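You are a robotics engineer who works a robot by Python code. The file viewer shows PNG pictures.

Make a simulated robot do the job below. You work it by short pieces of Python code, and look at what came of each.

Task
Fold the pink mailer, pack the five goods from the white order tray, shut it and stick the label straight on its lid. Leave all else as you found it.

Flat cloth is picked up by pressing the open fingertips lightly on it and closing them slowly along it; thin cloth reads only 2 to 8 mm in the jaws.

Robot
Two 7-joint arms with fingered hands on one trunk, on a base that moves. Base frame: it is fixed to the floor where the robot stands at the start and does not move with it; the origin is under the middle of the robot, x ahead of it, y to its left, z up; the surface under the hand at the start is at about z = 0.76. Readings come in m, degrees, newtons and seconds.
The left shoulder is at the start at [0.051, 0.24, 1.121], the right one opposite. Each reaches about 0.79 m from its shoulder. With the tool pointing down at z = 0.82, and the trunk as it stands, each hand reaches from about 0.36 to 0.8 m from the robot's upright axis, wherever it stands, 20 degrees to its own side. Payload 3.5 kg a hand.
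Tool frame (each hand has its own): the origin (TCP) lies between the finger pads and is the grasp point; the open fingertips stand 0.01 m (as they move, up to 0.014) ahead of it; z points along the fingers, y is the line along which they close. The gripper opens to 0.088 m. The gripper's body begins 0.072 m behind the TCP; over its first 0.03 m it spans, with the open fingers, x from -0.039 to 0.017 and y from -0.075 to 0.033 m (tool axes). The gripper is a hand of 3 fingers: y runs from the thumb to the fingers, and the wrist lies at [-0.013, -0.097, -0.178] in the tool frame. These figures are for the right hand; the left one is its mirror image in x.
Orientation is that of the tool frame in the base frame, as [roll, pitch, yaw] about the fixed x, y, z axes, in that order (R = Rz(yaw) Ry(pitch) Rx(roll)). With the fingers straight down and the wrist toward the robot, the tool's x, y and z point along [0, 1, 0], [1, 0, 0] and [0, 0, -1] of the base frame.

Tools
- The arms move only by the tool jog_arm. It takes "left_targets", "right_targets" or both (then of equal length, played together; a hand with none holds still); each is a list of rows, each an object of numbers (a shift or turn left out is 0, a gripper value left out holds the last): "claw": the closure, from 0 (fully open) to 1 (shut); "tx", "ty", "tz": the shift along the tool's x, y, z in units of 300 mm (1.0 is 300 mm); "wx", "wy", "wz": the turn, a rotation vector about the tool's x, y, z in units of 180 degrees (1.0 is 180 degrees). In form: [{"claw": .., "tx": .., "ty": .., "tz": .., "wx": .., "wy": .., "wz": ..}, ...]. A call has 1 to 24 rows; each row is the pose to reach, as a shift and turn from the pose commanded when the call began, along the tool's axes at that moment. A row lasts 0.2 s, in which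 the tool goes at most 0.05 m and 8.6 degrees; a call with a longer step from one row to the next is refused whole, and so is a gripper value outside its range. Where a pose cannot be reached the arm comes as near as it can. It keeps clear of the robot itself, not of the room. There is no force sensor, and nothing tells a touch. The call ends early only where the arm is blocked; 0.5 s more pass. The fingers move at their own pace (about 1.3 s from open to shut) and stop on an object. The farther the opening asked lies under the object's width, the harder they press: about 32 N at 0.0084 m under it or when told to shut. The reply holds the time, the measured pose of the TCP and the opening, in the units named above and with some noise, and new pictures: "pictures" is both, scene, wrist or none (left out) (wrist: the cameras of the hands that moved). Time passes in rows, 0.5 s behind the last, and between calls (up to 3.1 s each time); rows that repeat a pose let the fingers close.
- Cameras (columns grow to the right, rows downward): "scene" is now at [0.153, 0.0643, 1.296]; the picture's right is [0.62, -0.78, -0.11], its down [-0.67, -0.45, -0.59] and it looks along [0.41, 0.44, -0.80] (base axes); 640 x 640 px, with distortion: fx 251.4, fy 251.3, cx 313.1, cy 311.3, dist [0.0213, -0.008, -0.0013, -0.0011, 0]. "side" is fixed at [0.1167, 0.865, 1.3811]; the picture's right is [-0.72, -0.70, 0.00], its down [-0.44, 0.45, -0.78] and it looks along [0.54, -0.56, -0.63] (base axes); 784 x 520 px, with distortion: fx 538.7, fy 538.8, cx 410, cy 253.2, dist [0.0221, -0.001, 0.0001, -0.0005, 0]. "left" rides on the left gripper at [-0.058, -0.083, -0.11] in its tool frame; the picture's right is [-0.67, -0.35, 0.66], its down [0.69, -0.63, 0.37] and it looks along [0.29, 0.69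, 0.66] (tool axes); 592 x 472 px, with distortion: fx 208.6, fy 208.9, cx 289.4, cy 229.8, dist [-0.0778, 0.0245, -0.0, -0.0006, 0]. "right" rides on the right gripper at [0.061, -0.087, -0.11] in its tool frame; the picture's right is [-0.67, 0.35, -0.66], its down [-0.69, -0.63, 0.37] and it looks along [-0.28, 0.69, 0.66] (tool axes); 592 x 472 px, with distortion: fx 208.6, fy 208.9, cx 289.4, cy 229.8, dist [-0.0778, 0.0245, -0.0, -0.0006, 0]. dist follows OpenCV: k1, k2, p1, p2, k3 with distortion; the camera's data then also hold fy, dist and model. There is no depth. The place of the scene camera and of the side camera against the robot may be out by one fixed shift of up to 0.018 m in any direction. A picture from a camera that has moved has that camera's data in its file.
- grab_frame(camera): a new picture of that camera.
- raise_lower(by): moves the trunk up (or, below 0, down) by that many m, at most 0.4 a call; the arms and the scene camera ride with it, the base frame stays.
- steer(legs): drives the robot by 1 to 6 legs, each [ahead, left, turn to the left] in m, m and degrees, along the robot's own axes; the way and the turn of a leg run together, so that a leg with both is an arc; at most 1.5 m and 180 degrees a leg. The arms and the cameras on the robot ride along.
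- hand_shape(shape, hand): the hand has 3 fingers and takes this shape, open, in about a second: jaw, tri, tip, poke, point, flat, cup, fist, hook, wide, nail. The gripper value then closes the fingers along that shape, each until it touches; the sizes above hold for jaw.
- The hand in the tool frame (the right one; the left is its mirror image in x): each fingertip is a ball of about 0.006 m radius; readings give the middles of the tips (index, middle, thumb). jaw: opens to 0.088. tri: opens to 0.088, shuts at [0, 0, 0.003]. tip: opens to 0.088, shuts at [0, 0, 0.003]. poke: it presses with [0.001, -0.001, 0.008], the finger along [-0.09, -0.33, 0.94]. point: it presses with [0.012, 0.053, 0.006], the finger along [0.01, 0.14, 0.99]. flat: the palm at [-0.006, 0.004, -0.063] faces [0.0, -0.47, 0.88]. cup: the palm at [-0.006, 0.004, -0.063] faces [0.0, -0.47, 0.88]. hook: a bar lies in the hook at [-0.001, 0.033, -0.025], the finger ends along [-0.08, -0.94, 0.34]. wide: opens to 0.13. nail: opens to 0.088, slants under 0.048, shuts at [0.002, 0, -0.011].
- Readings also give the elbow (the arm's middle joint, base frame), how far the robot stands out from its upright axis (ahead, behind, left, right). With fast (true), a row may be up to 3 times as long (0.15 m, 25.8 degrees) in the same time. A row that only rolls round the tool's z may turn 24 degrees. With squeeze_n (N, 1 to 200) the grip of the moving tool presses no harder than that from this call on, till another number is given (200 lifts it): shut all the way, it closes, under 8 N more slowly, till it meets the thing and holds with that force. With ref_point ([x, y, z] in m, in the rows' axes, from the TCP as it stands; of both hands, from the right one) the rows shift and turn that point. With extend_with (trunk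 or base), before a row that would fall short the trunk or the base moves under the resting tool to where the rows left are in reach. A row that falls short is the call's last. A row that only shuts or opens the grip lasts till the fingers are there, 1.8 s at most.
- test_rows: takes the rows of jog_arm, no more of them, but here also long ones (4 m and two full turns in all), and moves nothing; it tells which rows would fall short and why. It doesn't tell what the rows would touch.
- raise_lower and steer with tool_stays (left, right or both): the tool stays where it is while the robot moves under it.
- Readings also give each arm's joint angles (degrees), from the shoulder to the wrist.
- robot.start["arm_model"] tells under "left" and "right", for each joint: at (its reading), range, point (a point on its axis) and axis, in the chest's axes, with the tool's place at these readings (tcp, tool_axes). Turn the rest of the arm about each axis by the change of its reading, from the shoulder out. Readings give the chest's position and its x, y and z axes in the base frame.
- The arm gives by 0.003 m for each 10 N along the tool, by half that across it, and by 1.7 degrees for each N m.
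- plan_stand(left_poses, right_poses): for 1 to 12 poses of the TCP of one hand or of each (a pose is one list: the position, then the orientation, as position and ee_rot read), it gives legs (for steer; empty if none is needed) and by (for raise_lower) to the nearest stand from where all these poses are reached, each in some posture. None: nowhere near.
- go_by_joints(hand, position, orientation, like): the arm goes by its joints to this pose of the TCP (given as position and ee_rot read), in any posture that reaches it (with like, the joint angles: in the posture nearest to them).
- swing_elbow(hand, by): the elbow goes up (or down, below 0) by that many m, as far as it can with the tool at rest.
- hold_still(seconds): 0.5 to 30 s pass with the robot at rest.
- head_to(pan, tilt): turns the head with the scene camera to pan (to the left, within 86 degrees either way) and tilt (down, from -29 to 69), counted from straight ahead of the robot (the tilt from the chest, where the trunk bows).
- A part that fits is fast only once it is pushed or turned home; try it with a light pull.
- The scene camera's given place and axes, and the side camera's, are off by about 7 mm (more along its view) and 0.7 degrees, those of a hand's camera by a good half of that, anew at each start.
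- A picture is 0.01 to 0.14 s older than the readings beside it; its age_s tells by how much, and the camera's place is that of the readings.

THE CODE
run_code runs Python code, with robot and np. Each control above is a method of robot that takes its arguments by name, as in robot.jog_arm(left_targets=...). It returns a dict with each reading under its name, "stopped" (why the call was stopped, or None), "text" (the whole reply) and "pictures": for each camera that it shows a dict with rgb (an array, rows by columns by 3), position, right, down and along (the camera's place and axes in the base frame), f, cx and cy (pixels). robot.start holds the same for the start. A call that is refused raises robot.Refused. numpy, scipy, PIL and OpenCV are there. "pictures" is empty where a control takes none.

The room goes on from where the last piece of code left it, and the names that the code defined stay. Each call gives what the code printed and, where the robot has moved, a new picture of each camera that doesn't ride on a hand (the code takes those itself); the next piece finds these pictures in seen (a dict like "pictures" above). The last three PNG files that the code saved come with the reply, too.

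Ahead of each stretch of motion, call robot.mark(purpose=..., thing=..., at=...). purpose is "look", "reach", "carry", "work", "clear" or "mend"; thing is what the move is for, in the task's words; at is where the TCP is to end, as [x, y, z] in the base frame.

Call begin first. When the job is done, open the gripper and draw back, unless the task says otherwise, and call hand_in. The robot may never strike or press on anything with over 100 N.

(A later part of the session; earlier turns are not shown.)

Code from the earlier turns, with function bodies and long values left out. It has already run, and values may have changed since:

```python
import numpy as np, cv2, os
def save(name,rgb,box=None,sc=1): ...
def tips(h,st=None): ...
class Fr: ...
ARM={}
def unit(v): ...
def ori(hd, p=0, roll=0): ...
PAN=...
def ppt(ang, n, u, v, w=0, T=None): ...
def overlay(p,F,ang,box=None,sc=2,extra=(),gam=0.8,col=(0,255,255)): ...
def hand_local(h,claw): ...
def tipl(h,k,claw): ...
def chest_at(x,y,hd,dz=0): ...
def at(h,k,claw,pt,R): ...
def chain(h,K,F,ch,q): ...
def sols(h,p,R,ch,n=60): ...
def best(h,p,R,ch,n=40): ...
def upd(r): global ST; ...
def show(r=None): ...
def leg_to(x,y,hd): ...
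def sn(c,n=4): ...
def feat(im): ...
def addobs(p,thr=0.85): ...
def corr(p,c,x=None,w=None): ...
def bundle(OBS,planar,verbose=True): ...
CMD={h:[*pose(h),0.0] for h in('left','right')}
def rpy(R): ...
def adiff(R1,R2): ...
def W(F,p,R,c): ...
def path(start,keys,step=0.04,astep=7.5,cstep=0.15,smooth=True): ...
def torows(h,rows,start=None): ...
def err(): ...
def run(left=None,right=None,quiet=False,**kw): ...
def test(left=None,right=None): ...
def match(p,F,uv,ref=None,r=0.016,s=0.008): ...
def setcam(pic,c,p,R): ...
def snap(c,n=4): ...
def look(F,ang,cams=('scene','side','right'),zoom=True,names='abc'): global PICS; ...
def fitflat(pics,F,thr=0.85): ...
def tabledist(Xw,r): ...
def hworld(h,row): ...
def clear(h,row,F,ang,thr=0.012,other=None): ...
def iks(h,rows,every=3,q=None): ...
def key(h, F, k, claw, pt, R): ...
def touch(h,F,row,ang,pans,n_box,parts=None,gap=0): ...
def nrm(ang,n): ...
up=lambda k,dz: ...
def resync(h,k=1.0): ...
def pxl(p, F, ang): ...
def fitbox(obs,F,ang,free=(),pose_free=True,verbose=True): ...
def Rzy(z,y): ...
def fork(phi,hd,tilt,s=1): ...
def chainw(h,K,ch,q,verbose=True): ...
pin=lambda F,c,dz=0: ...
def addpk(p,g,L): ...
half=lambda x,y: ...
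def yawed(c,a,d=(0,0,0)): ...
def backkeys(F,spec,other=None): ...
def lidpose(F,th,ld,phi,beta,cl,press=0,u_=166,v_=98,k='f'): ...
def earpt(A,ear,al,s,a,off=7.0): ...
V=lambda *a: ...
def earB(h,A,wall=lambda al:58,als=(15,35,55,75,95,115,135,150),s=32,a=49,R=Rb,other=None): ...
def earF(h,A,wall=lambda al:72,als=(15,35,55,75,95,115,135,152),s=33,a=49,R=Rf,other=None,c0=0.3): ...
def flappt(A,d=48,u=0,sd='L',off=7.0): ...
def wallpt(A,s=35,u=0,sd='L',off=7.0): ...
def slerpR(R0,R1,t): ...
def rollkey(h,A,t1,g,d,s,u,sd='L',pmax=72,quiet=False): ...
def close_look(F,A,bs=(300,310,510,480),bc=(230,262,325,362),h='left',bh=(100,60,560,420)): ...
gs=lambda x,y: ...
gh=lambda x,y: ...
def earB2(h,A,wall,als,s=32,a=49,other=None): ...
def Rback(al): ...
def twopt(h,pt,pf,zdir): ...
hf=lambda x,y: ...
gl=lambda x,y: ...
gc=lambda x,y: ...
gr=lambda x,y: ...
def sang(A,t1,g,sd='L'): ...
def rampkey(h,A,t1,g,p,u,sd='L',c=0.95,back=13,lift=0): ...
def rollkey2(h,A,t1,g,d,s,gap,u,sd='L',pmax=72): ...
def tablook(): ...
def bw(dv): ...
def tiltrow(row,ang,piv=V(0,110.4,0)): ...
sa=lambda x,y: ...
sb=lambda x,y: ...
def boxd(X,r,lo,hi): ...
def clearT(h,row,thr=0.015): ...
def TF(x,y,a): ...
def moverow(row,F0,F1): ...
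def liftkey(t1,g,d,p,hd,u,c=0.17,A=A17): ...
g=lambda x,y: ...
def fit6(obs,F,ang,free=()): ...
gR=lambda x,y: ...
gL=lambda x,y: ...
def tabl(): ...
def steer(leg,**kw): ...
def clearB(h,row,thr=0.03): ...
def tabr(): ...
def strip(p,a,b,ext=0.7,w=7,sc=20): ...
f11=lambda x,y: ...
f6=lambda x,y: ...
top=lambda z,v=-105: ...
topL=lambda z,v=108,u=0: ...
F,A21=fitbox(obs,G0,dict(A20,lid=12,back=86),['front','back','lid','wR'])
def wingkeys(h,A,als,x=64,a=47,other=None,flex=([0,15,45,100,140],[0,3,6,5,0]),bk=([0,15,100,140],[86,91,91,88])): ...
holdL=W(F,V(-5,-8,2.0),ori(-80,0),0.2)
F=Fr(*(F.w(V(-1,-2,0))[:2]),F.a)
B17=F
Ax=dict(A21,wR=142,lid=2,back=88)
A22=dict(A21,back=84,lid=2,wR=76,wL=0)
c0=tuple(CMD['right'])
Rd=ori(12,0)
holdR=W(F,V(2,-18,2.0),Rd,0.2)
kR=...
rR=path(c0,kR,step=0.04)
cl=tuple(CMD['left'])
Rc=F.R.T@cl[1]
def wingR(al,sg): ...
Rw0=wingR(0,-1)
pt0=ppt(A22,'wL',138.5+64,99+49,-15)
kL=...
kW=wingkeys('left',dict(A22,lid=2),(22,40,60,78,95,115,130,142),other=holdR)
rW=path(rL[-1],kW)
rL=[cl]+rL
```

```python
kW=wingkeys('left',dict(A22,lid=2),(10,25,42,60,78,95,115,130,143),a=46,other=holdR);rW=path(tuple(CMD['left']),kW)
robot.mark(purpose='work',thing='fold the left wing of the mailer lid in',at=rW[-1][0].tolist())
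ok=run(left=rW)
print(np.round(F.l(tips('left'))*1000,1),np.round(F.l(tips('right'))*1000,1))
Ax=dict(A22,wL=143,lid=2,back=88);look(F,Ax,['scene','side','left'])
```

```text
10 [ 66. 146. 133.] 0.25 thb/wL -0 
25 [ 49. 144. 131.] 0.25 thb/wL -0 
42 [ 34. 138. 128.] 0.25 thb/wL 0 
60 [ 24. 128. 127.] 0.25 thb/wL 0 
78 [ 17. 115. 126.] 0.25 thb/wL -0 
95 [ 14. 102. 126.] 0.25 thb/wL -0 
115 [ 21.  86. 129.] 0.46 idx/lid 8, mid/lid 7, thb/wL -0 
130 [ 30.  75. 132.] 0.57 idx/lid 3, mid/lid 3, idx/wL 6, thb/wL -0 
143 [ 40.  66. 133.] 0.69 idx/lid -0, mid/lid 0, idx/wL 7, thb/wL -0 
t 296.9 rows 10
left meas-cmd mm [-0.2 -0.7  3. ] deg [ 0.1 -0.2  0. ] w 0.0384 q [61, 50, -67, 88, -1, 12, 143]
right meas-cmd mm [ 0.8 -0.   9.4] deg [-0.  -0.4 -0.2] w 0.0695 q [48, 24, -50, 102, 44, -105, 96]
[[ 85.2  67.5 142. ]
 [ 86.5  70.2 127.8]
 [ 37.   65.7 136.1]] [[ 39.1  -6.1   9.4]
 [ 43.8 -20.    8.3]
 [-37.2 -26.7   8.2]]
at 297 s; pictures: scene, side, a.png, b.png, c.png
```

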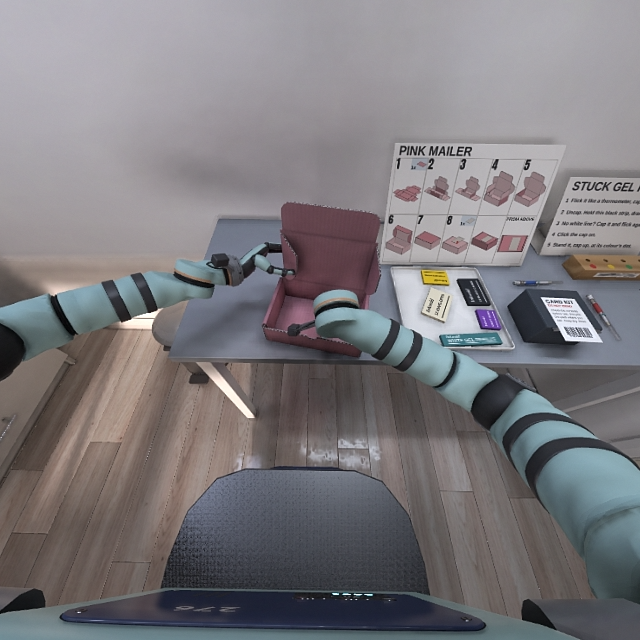

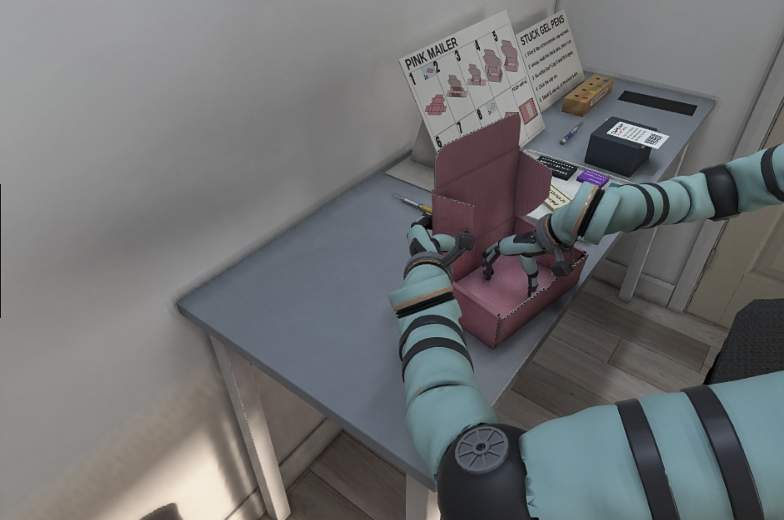

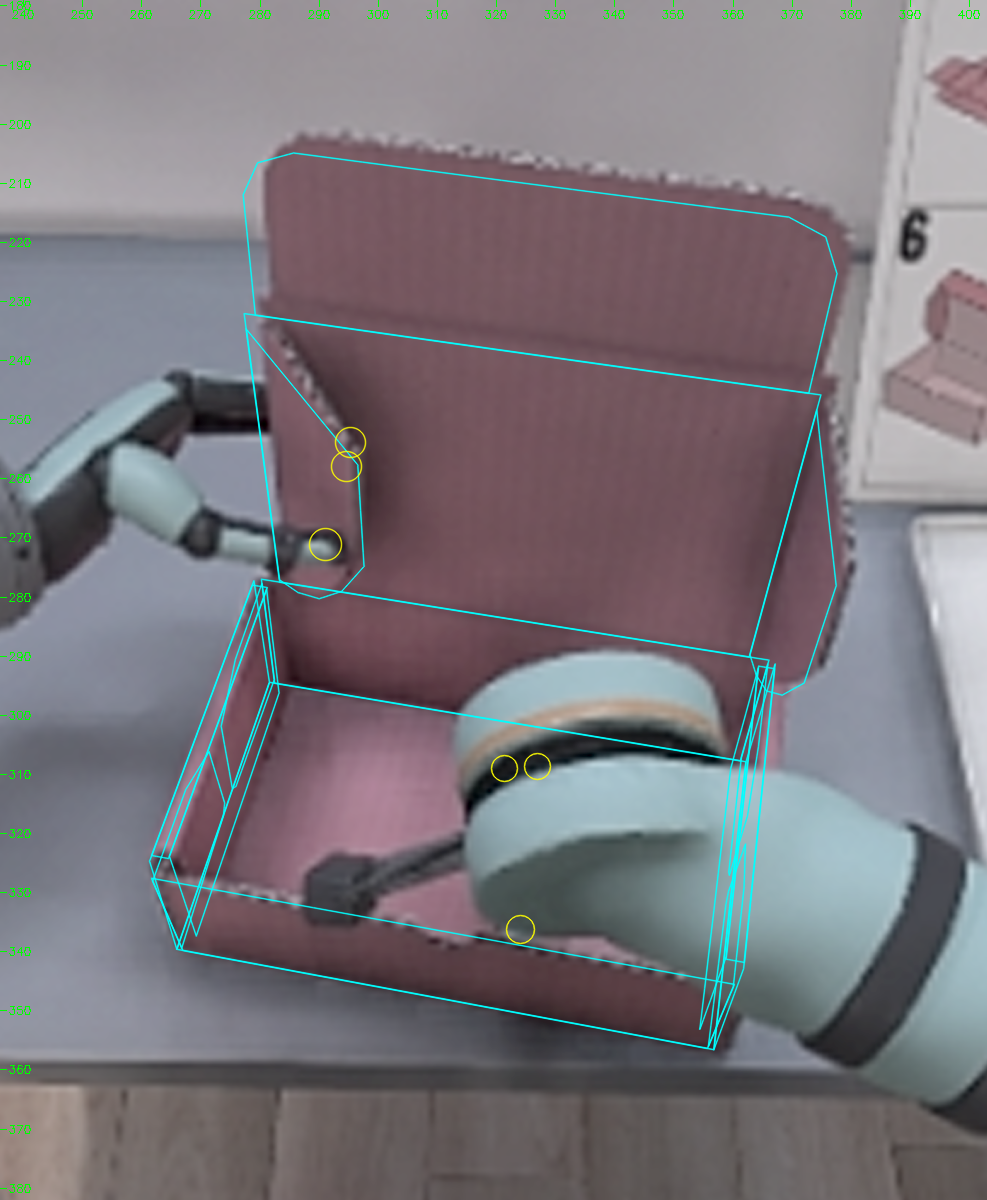

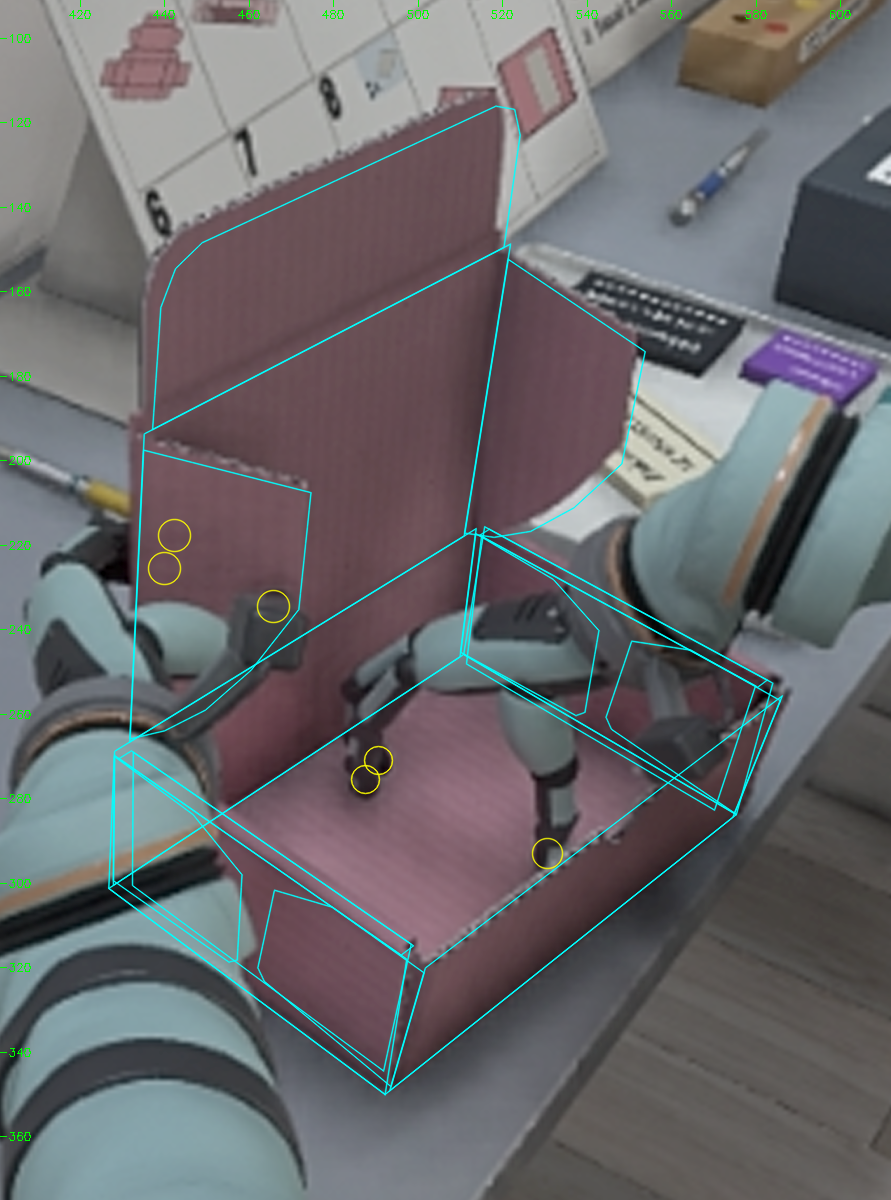

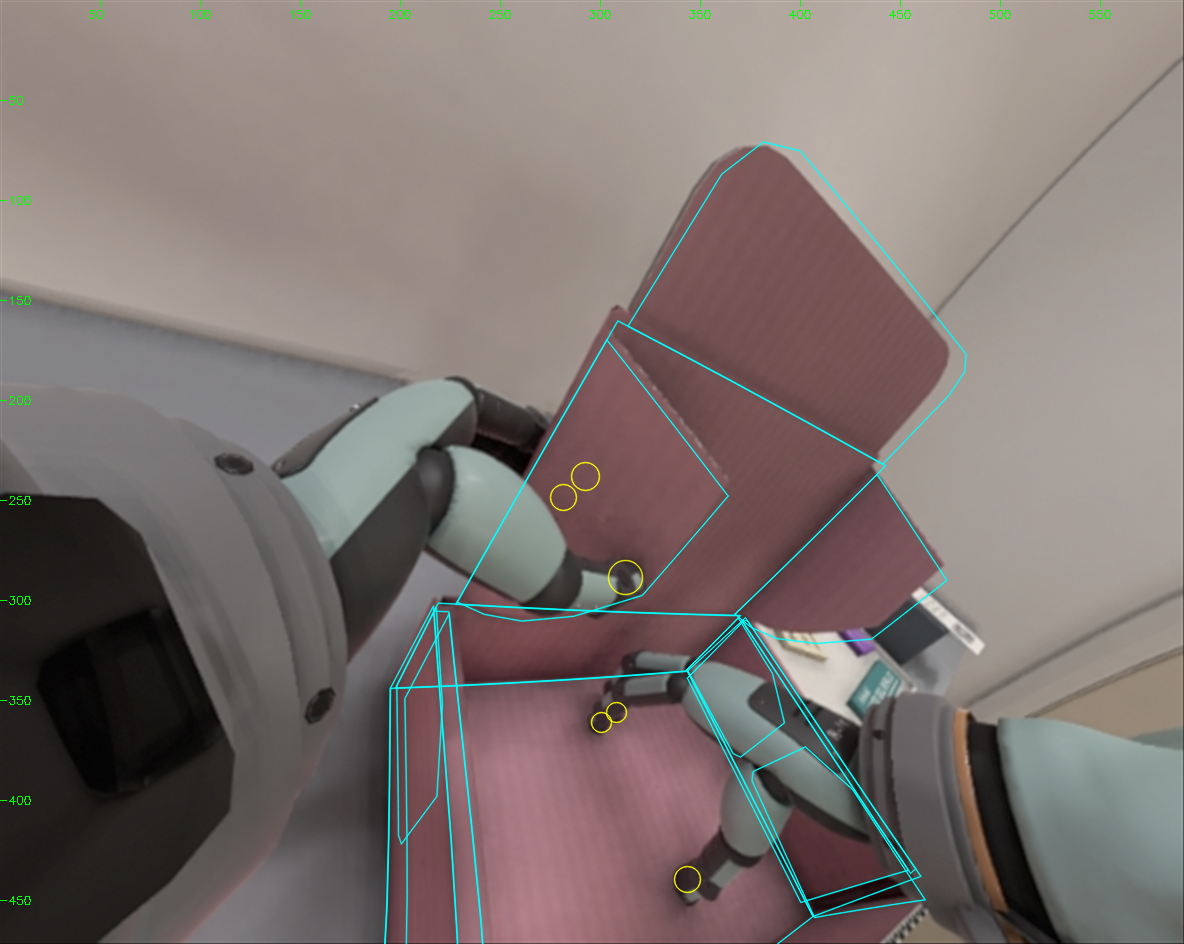

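```python
A=dict(A22);print(A)
A['wL']=143
look(F,A,cams=('scene','side','left'))
print(F.l(np.array(tips('left')))*1000, F.l(np.array(tips('right')))*1000)
import linecache
ks=[k for k in linecache.cache if k.startswith('<')];print(ks[-8:])
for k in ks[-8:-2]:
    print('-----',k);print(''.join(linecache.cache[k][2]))
```

```text
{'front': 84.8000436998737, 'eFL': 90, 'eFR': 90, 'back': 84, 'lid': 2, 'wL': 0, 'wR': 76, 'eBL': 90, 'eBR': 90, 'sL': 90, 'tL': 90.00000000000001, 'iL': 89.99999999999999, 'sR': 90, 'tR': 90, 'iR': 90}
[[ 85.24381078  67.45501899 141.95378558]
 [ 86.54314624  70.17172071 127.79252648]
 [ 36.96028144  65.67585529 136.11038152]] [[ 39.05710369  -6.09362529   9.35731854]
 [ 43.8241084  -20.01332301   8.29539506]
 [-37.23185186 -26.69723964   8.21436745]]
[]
at 297 s; pictures: a.png, b.png, c.png
```

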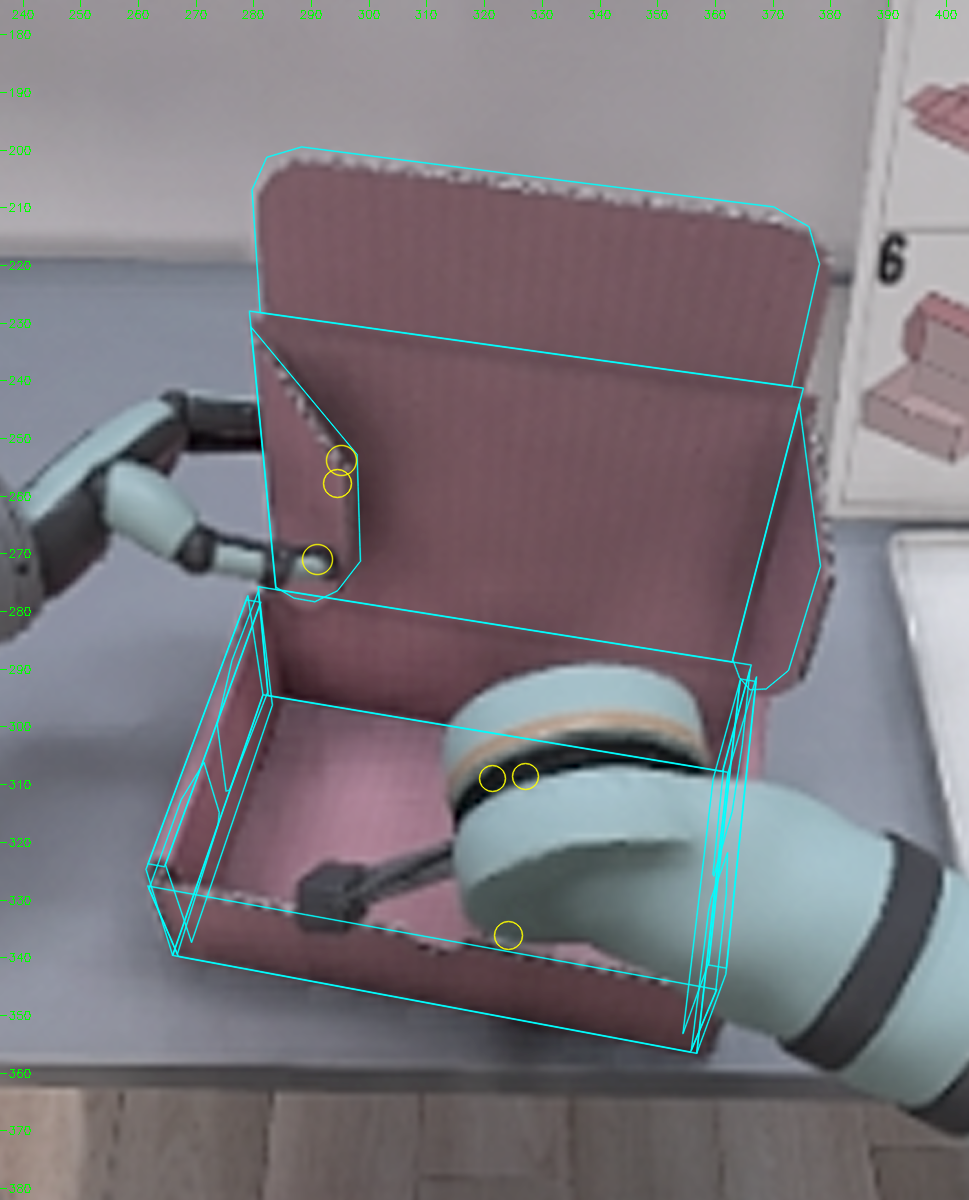

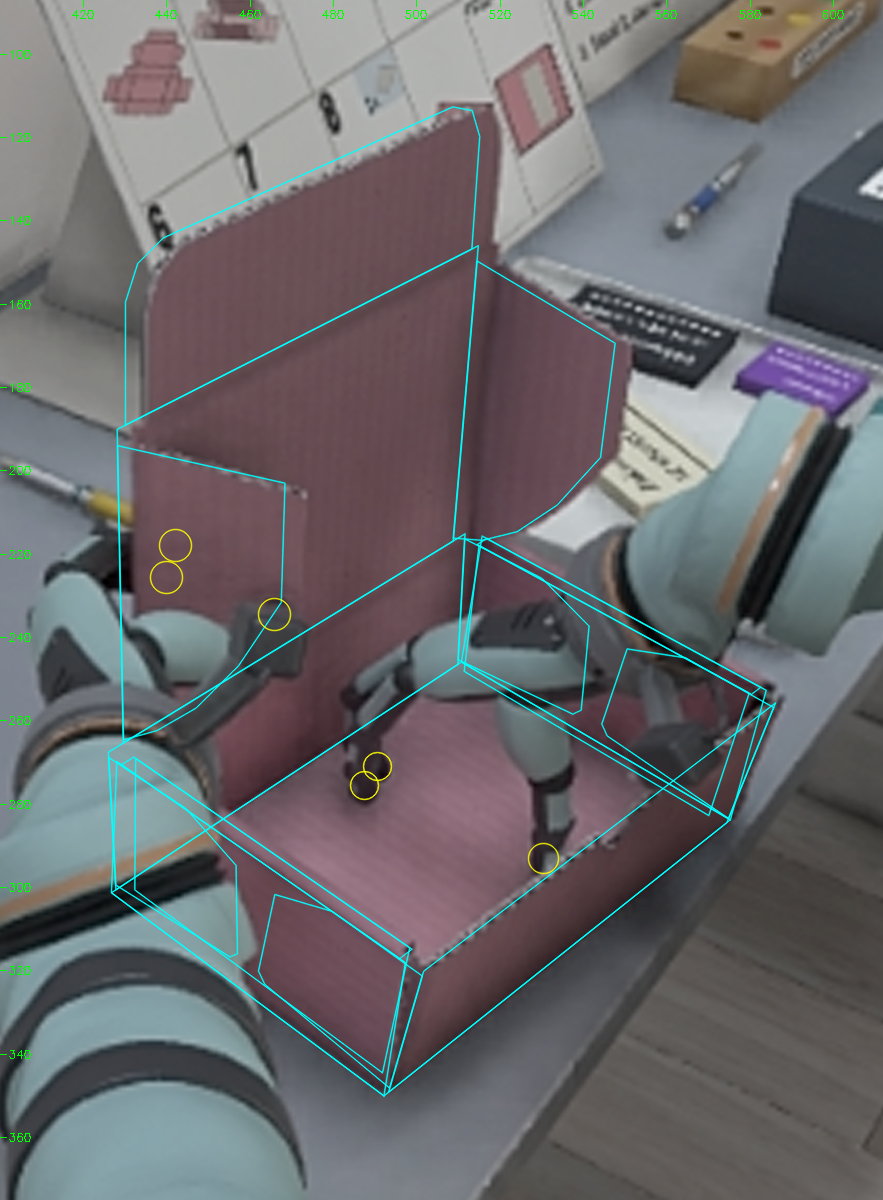

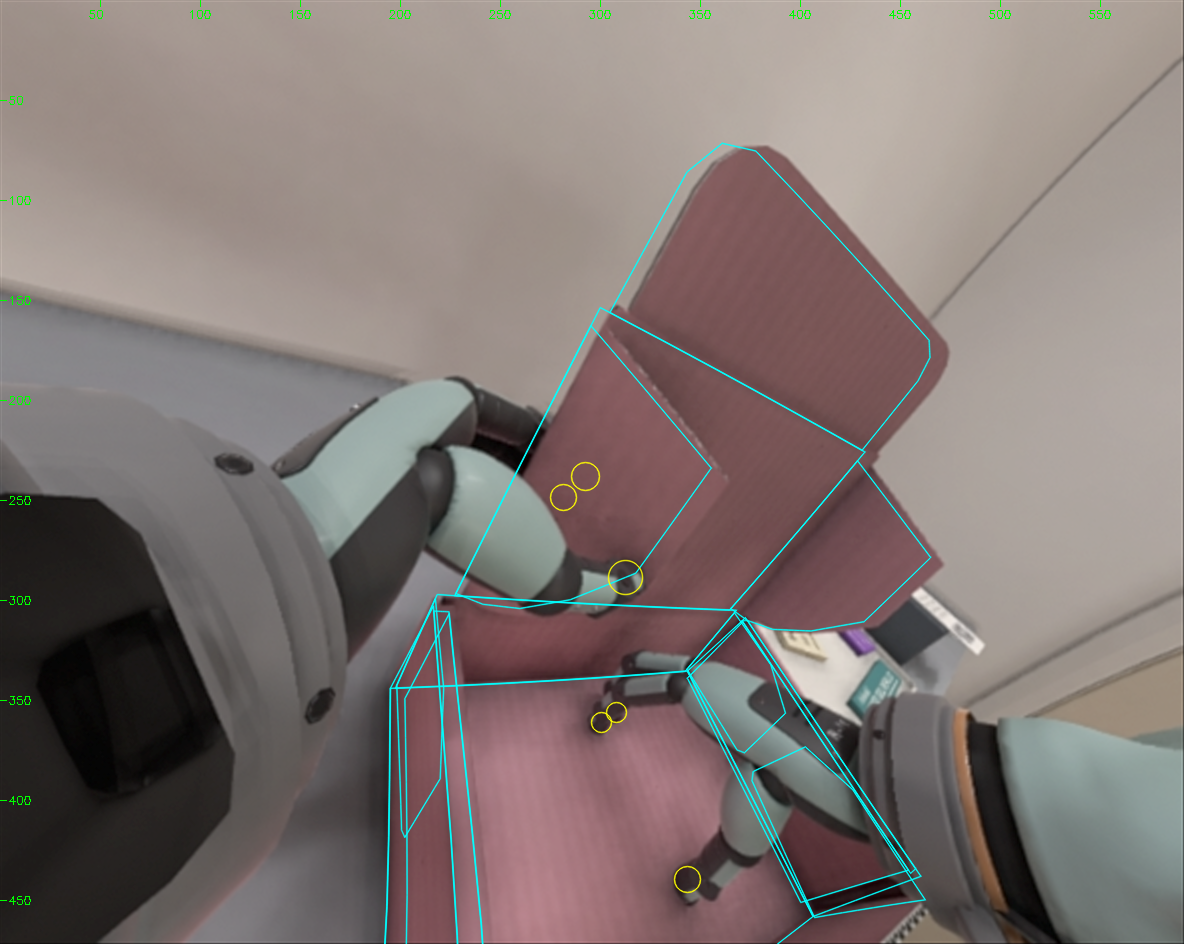

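```python
print(PAN['tuck'][3],PAN['wL'][3])
print(np.degrees(ARM['left']['lim']).round().tolist())
F=Fr(*(B17.w(V(0,-3,0))[:2]),B17.a);B18=F
A23=dict(A22,back=85,lid=2,wL=75,wR=76,tuck=0)
def tuckR(th,tilt=45): # hand turned th about the tuck hinge
    y=np.array([np.cos(np.radians(th)),0,np.sin(np.radians(th))]);d=np.array([np.sin(np.radians(th)),0,-np.cos(np.radians(th))])
    return Rzy(d*np.sin(np.radians(tilt))+np.array([0,-1,0])*np.cos(np.radians(tilt)),y)
c0=tuple(CMD['left']);Rc=F.R.T@c0[1]
R0=tuckR(0);pg=ppt(A23,'tuck',275.5+47,70,0);print(pg*1000,ppt(A23,'tuck',275.5,70,0)*1000)
kL=[key('left',F,'t',0.42,V(20,89,136),Rc)+(0.02,),key('left',F,'t',0.27,V(16,125,150),Rc)+(0.028,),key('left',F,'t',0.3,V(16,150,205),slerpR(Rc,R0,0.45)),key('left',F,'c',0.45,pg-R0[:,2]*0.055,R0)]
rL=path(c0,kL,step=0.04)
kA=[key('left',F,'c',0.55,pg,R0)+(0.02,)];rA=path(rL[-1],kA)
kT=[]
for ta,th in[(0,0),(8,14),(30,36),(55,57),(80,75),(105,92)]:
    a2=dict(A23,tuck=ta);kT.append(key('left',F,'c',1.0,ppt(a2,'tuck',275.5+47-min(1.5,ta/20),70,0),tuckR(th)))
    print(ta,np.round(F.l(kT[-1][0])*1000),clear('left',kT[-1],F,a2,0.015,other=holdR))
rT=path(kT[0],kT[1:],step=0.02,astep=7)
for r in rL+rA: print(np.round(F.l(r[0])*1000),round(r[2],2),clear('left',r,F,A23,0.012,other=holdR))
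q=iks('left',rL+rA+rT,2)
t=test(left=rL+rA+rT)
```

```text
[(275.5, -95), (322, -94), (334, -88), (339, -76), (339, 76), (334, 88), (322, 94), (275.5, 95)] [(140, 99), (143, 112), (152, 127), (170, 143), (197, 158.5), (248, 158.5), (269, 99)]
[[-66.0, 170.0], [-23.0, 147.0], [-147.0, 147.0], [2.0, 144.0], [-164.0, 164.0], [-164.0, 164.0], [-172.0, 172.0]]
[ 86.05640646  70.         252.48907387] [ 83.59661651  70.         205.55348573]
0 [ 87.  71. 255.] idx/tuck -1, mid/tuck -0, thb/tuck -0
8 [ 79.  71. 255.] idx/tuck -1, mid/tuck 0, thb/tuck -0
30 [ 62.  71. 249.] idx/tuck -1, mid/tuck 0, thb/tuck -0
55 [ 46.  71. 236.] idx/tuck -1, mid/tuck -0, thb/tuck -0
80 [ 37.  71. 217.] idx/tuck -0, mid/tuck -1, thb/tuck -1
105 [ 36.  71. 196.] cam/front 10, idx/tuck 0, mid/tuck -2, thb/tuck -1, cam/eFL 12, thb/wL 9, cam/sL 11, cam/tL 13, cam/iL 14, cam/other 13
[ 54.  81. 135.] 0.53 idx/lid -7, mid/lid -6, idx/wL -5, mid/wL 1, thb/wL -9
[ 52.  95. 137.] 0.4 idx/lid -4, mid/lid -2, idx/wL -4, mid/wL -2, thb/wL -7
[ 54. 122. 147.] 0.28 thb/wL 1
[ 54. 140. 166.] 0.27 
[ 53. 152. 197.] 0.29 
[ 56. 150. 228.] 0.32 
[ 68. 136. 260.] 0.38 
[ 86. 110. 294.] 0.45 
[ 86.  97. 281.] 0.48 
[ 86.  84. 268.] 0.52 
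[ 86.  71. 255.] 0.55 
  ik 0 0.0 [59, 52, -66, 88, -1, 13, 142]
  ik 2 0.0 [60, 57, -66, 87, -2, 20, 142]
  ik 4 0.0 [80, 68, -84, 93, -6, 17, 154]
  ik 6 0.0 [111, 66, -111, 94, -10, 16, 169]
  ik 8 0.0 [125, 56, -124, 90, -1, 16, 169]
  ik 10 0.0 [122, 52, -123, 91, 2, 10, 169]
  ik 12 0.0 [111, 59, -109, 100, -1, -7, 163]
  ik 14 0.0 [96, 63, -94, 106, -12, -19, 161]
  ik 16 0.0 [80, 63, -80, 110, -29, -26, 162]
  ik 18 0.1 [66, 59, -70, 109, -52, -31, 168]
  ik 20 4.9 [42, 45, -43, 106, -90, -17, 169]
  ik 21 35.6 [48, 52, -57, 106, -80, -35, 169]
  ik 22 60.5 [48, 52, -59, 104, -82, -43, 169]
  ik 23 81.4 [49, 53, -63, 101, -82, -51, 169]
  ik 24 93.4 [49, 53, -66, 98, -85, -58, 169]
every row is in reach
left fingertips at the last pose, as now bent (base frame): [[0.499, 0.328, 0.983], [0.509, 0.338, 0.986], [0.504, 0.333, 0.935]]
at 297 s; pictures: scene, side
```

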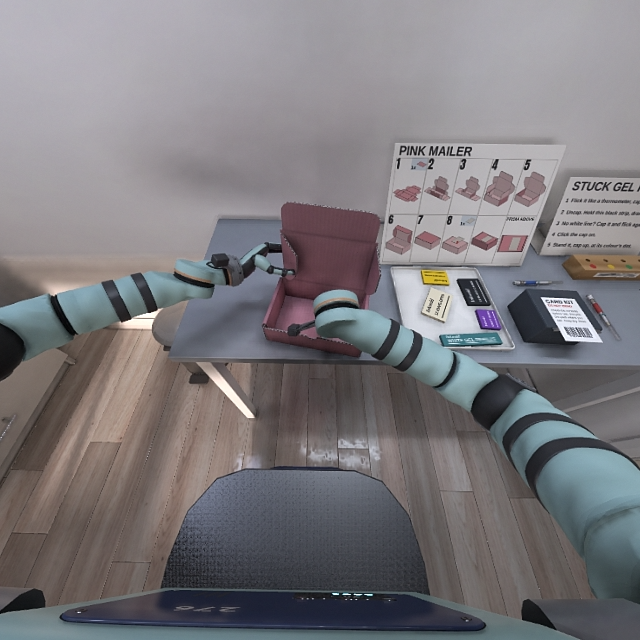

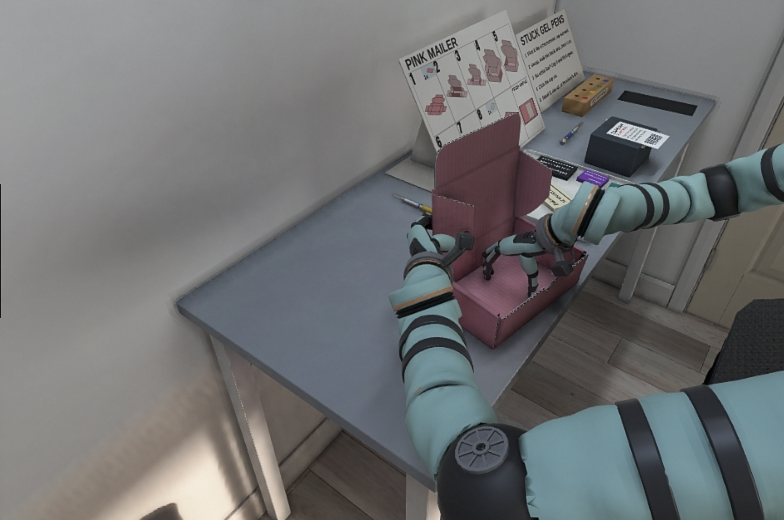

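```python
rL2=rL+rA[:1]
robot.mark(purpose='reach',thing='tuck flap of the pink mailer lid',at=rA[-1][0].tolist())
ok=run(left=rL2)
print(np.round(F.l(tips('left'))*1000,1),np.round(F.l(tips('right'))*1000,1))
look(F,A23,['scene','side','left'])
```

```text
t 299.3 rows 9
left meas-cmd mm [0.1 0.1 1.9] deg [ 0.1 -0.4 -0. ] w 0.0462 q [127, 54, -128, 90, 9, 16, 161]
right meas-cmd mm [ 0.9 -0.   9.2] deg [-0.  -0.5 -0.2] w 0.0679 q [48, 24, -50, 102, 44, -104, 96]
[[115.   90.2 284.5]
 [116.2 100.5 274.8]
 [ 58.2  95.7 279.9]] [[ 41.1  -1.9   8. ]
 [ 43.7 -16.8   9.4]
 [-37.7 -23.7   9. ]]
at 299 s; pictures: scene, side, a.png, b.png, c.png
```

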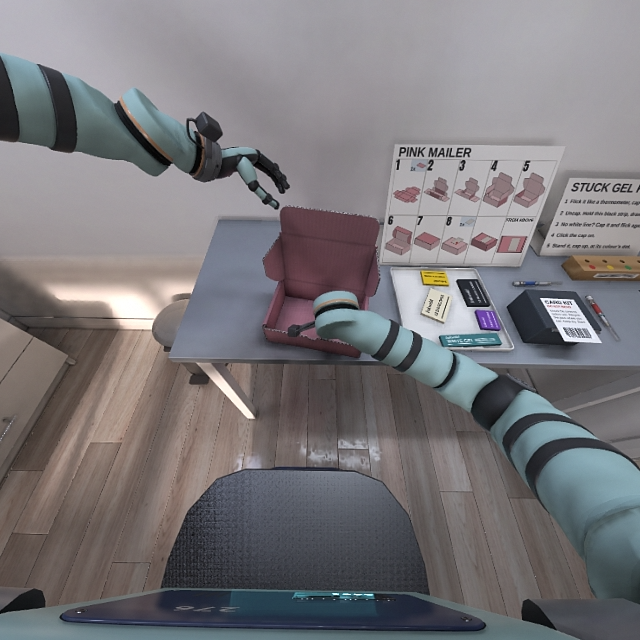

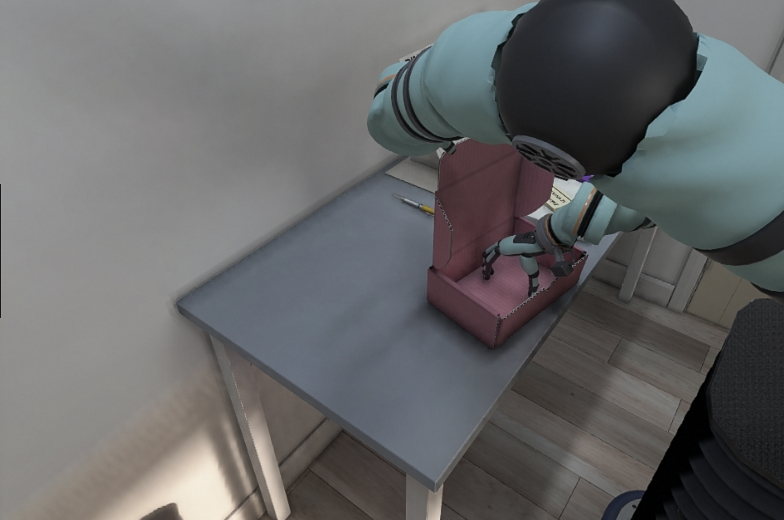

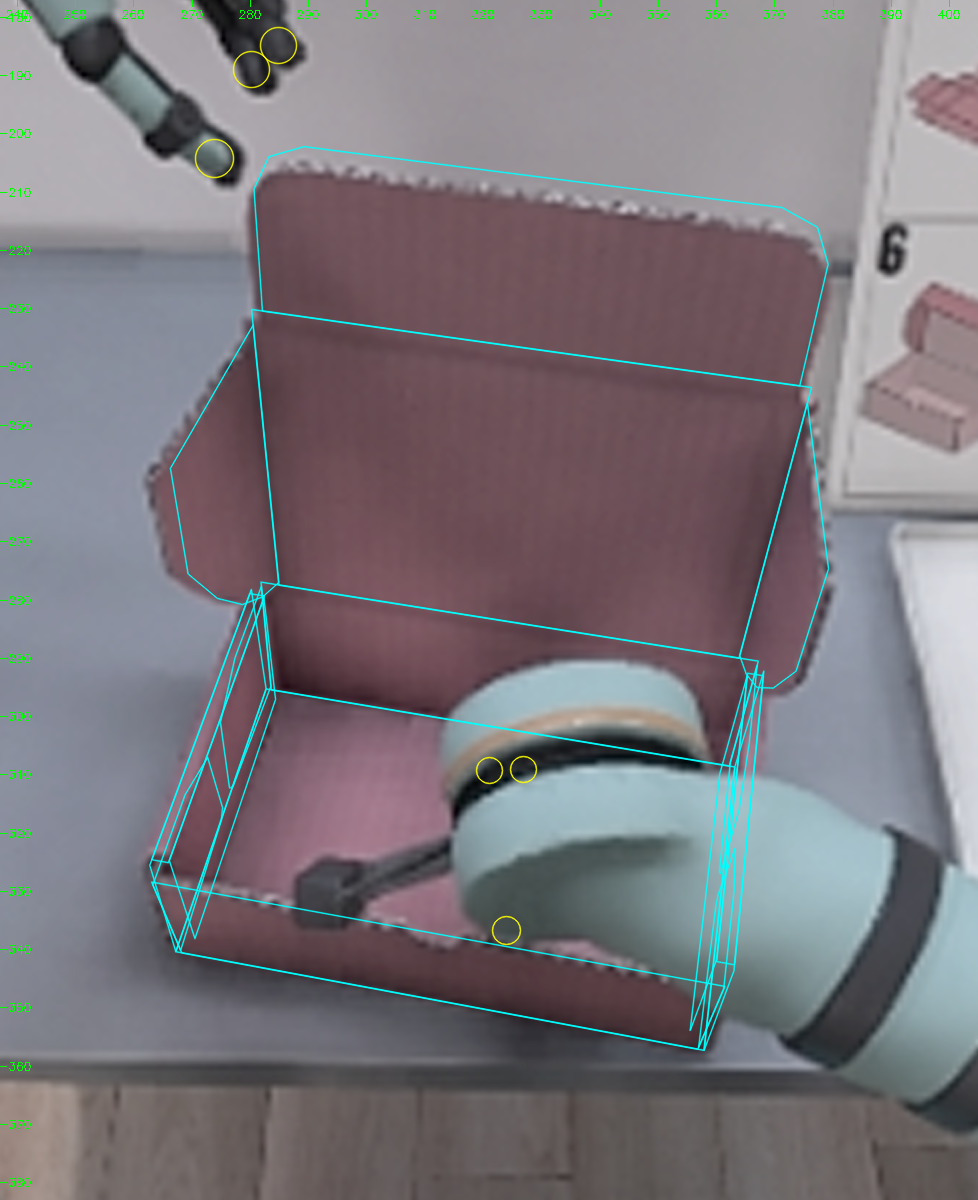

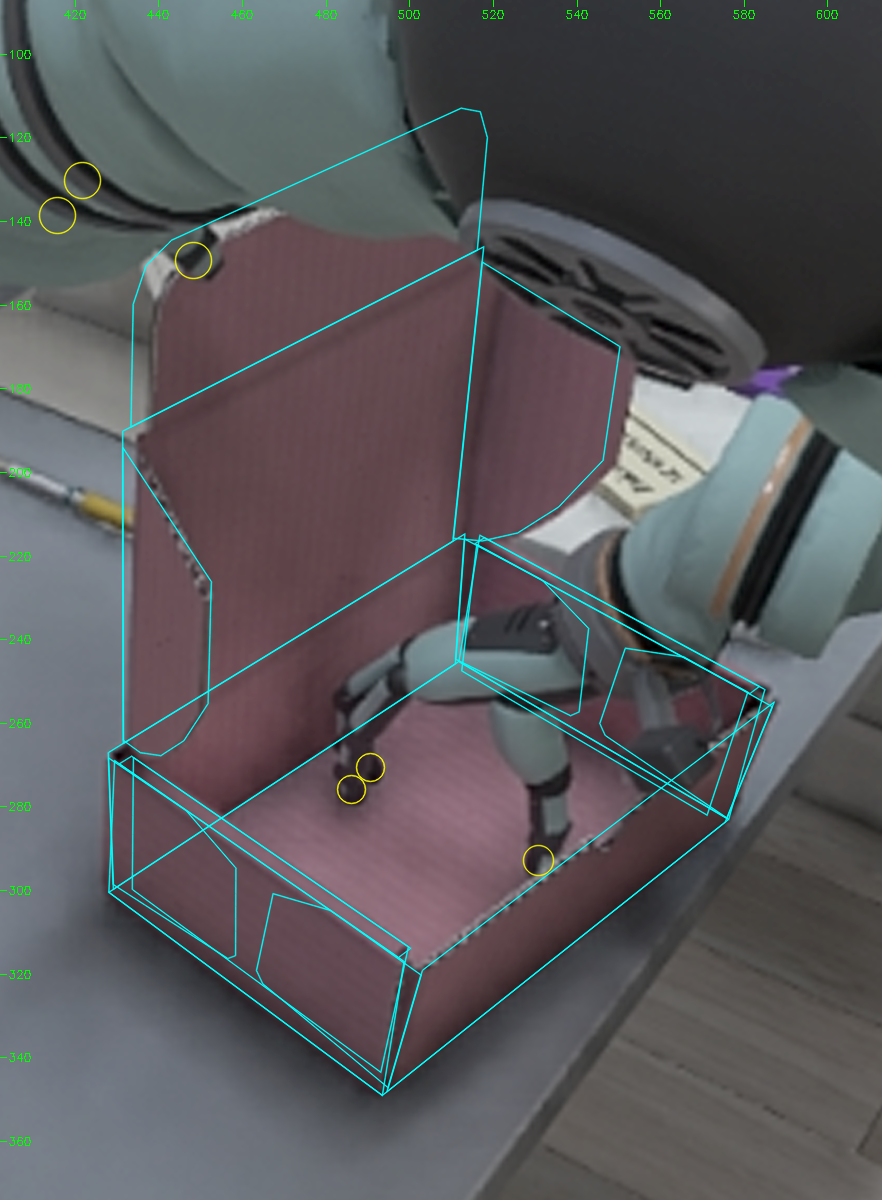

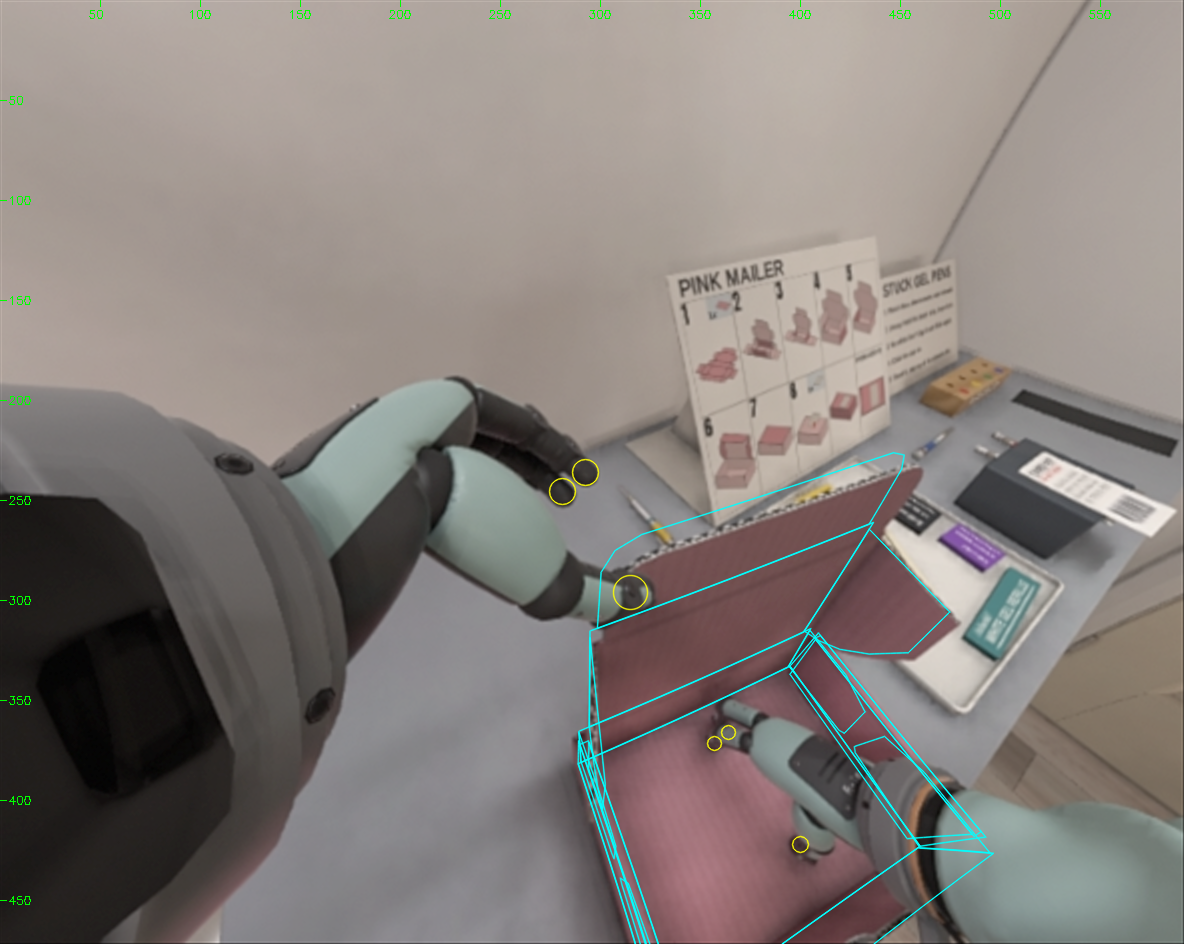

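```python
g1=pxl(PICS['scene'],F,A23);g2=pxl(PICS['side'],F,A23)
obs=addpk(PICS['scene'],g1,[((701,1052),'floor',(-70.5,-109.5,-1)),((178,952),'floor',(-70.5,109.5,-1)),((150,877),'front',(-138.5,107)),((150,478),'wL',(248,158.5)),((165,572),'wL',(197,158.5)),((249,318),'lid',(275.5,99)),((812,398),'lid',(275.5,-99)),((832,580),'wR',(248,-158.5)),((288,163),'tuck',(339,76)),((790,220),'tuck',(339,-76))])
obs+=addpk(PICS['side'],g2,[((138,437),'lid',(275.5,99)),((208,590),'wL',(248,158.5)),((633,358),'wR',(248,-158.5)),((383,1095),'floor',(-70.5,109.5,-1)),((110,892),'floor',(70.5,109.5,-1)),((420,968),'front',(-138.5,107))])
obs+=addpk(PICS['left'],hf,[((958,622),'wR',(248,-158.5)),((914,658),'wR',(197,-158.5)),((591,643),'lid',(275.5,99)),((885,535),'lid',(275.5,-99)),((908,466),'tuck',(339,-76))])
G,A24=fitbox(obs,F,A23,['back','lid','tuck','wL','wR'])
save('a.png',overlay(PICS['scene'],G,A24,(240,190,400,365),6.5,[]));save('b.png',overlay(PICS['left'],G,A24,(260,200,520,472),4,[(t,0.006) for t in tips('left')]))
print(F.l(G.w(ppt(A24,'tuck',275.5+47,70,0)))*1000,F.l(G.w(ppt(A24,'tuck',275.5,70,0)))*1000)
```

```text
pose [  97.5 -345.1] -10.78 {'back': 87.4, 'lid': 1.4, 'tuck': 0.2, 'wL': 68.8, 'wR': 74.8} res [0.2, 0.5, 0.6, 0.2, 1.1, 0.5, 0.5, 1.0, 1.4, 1.7, 0.4, 1.9, 0.7, 0.7, 0.6, 0.4, 0.4, 0.5, 1.9, 2.5, 1.5]
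[ 77.41158444  69.92687558 252.89791439] [ 76.64224323  69.92887904 205.90421152]
at 299 s; pictures: a.png, b.png
```

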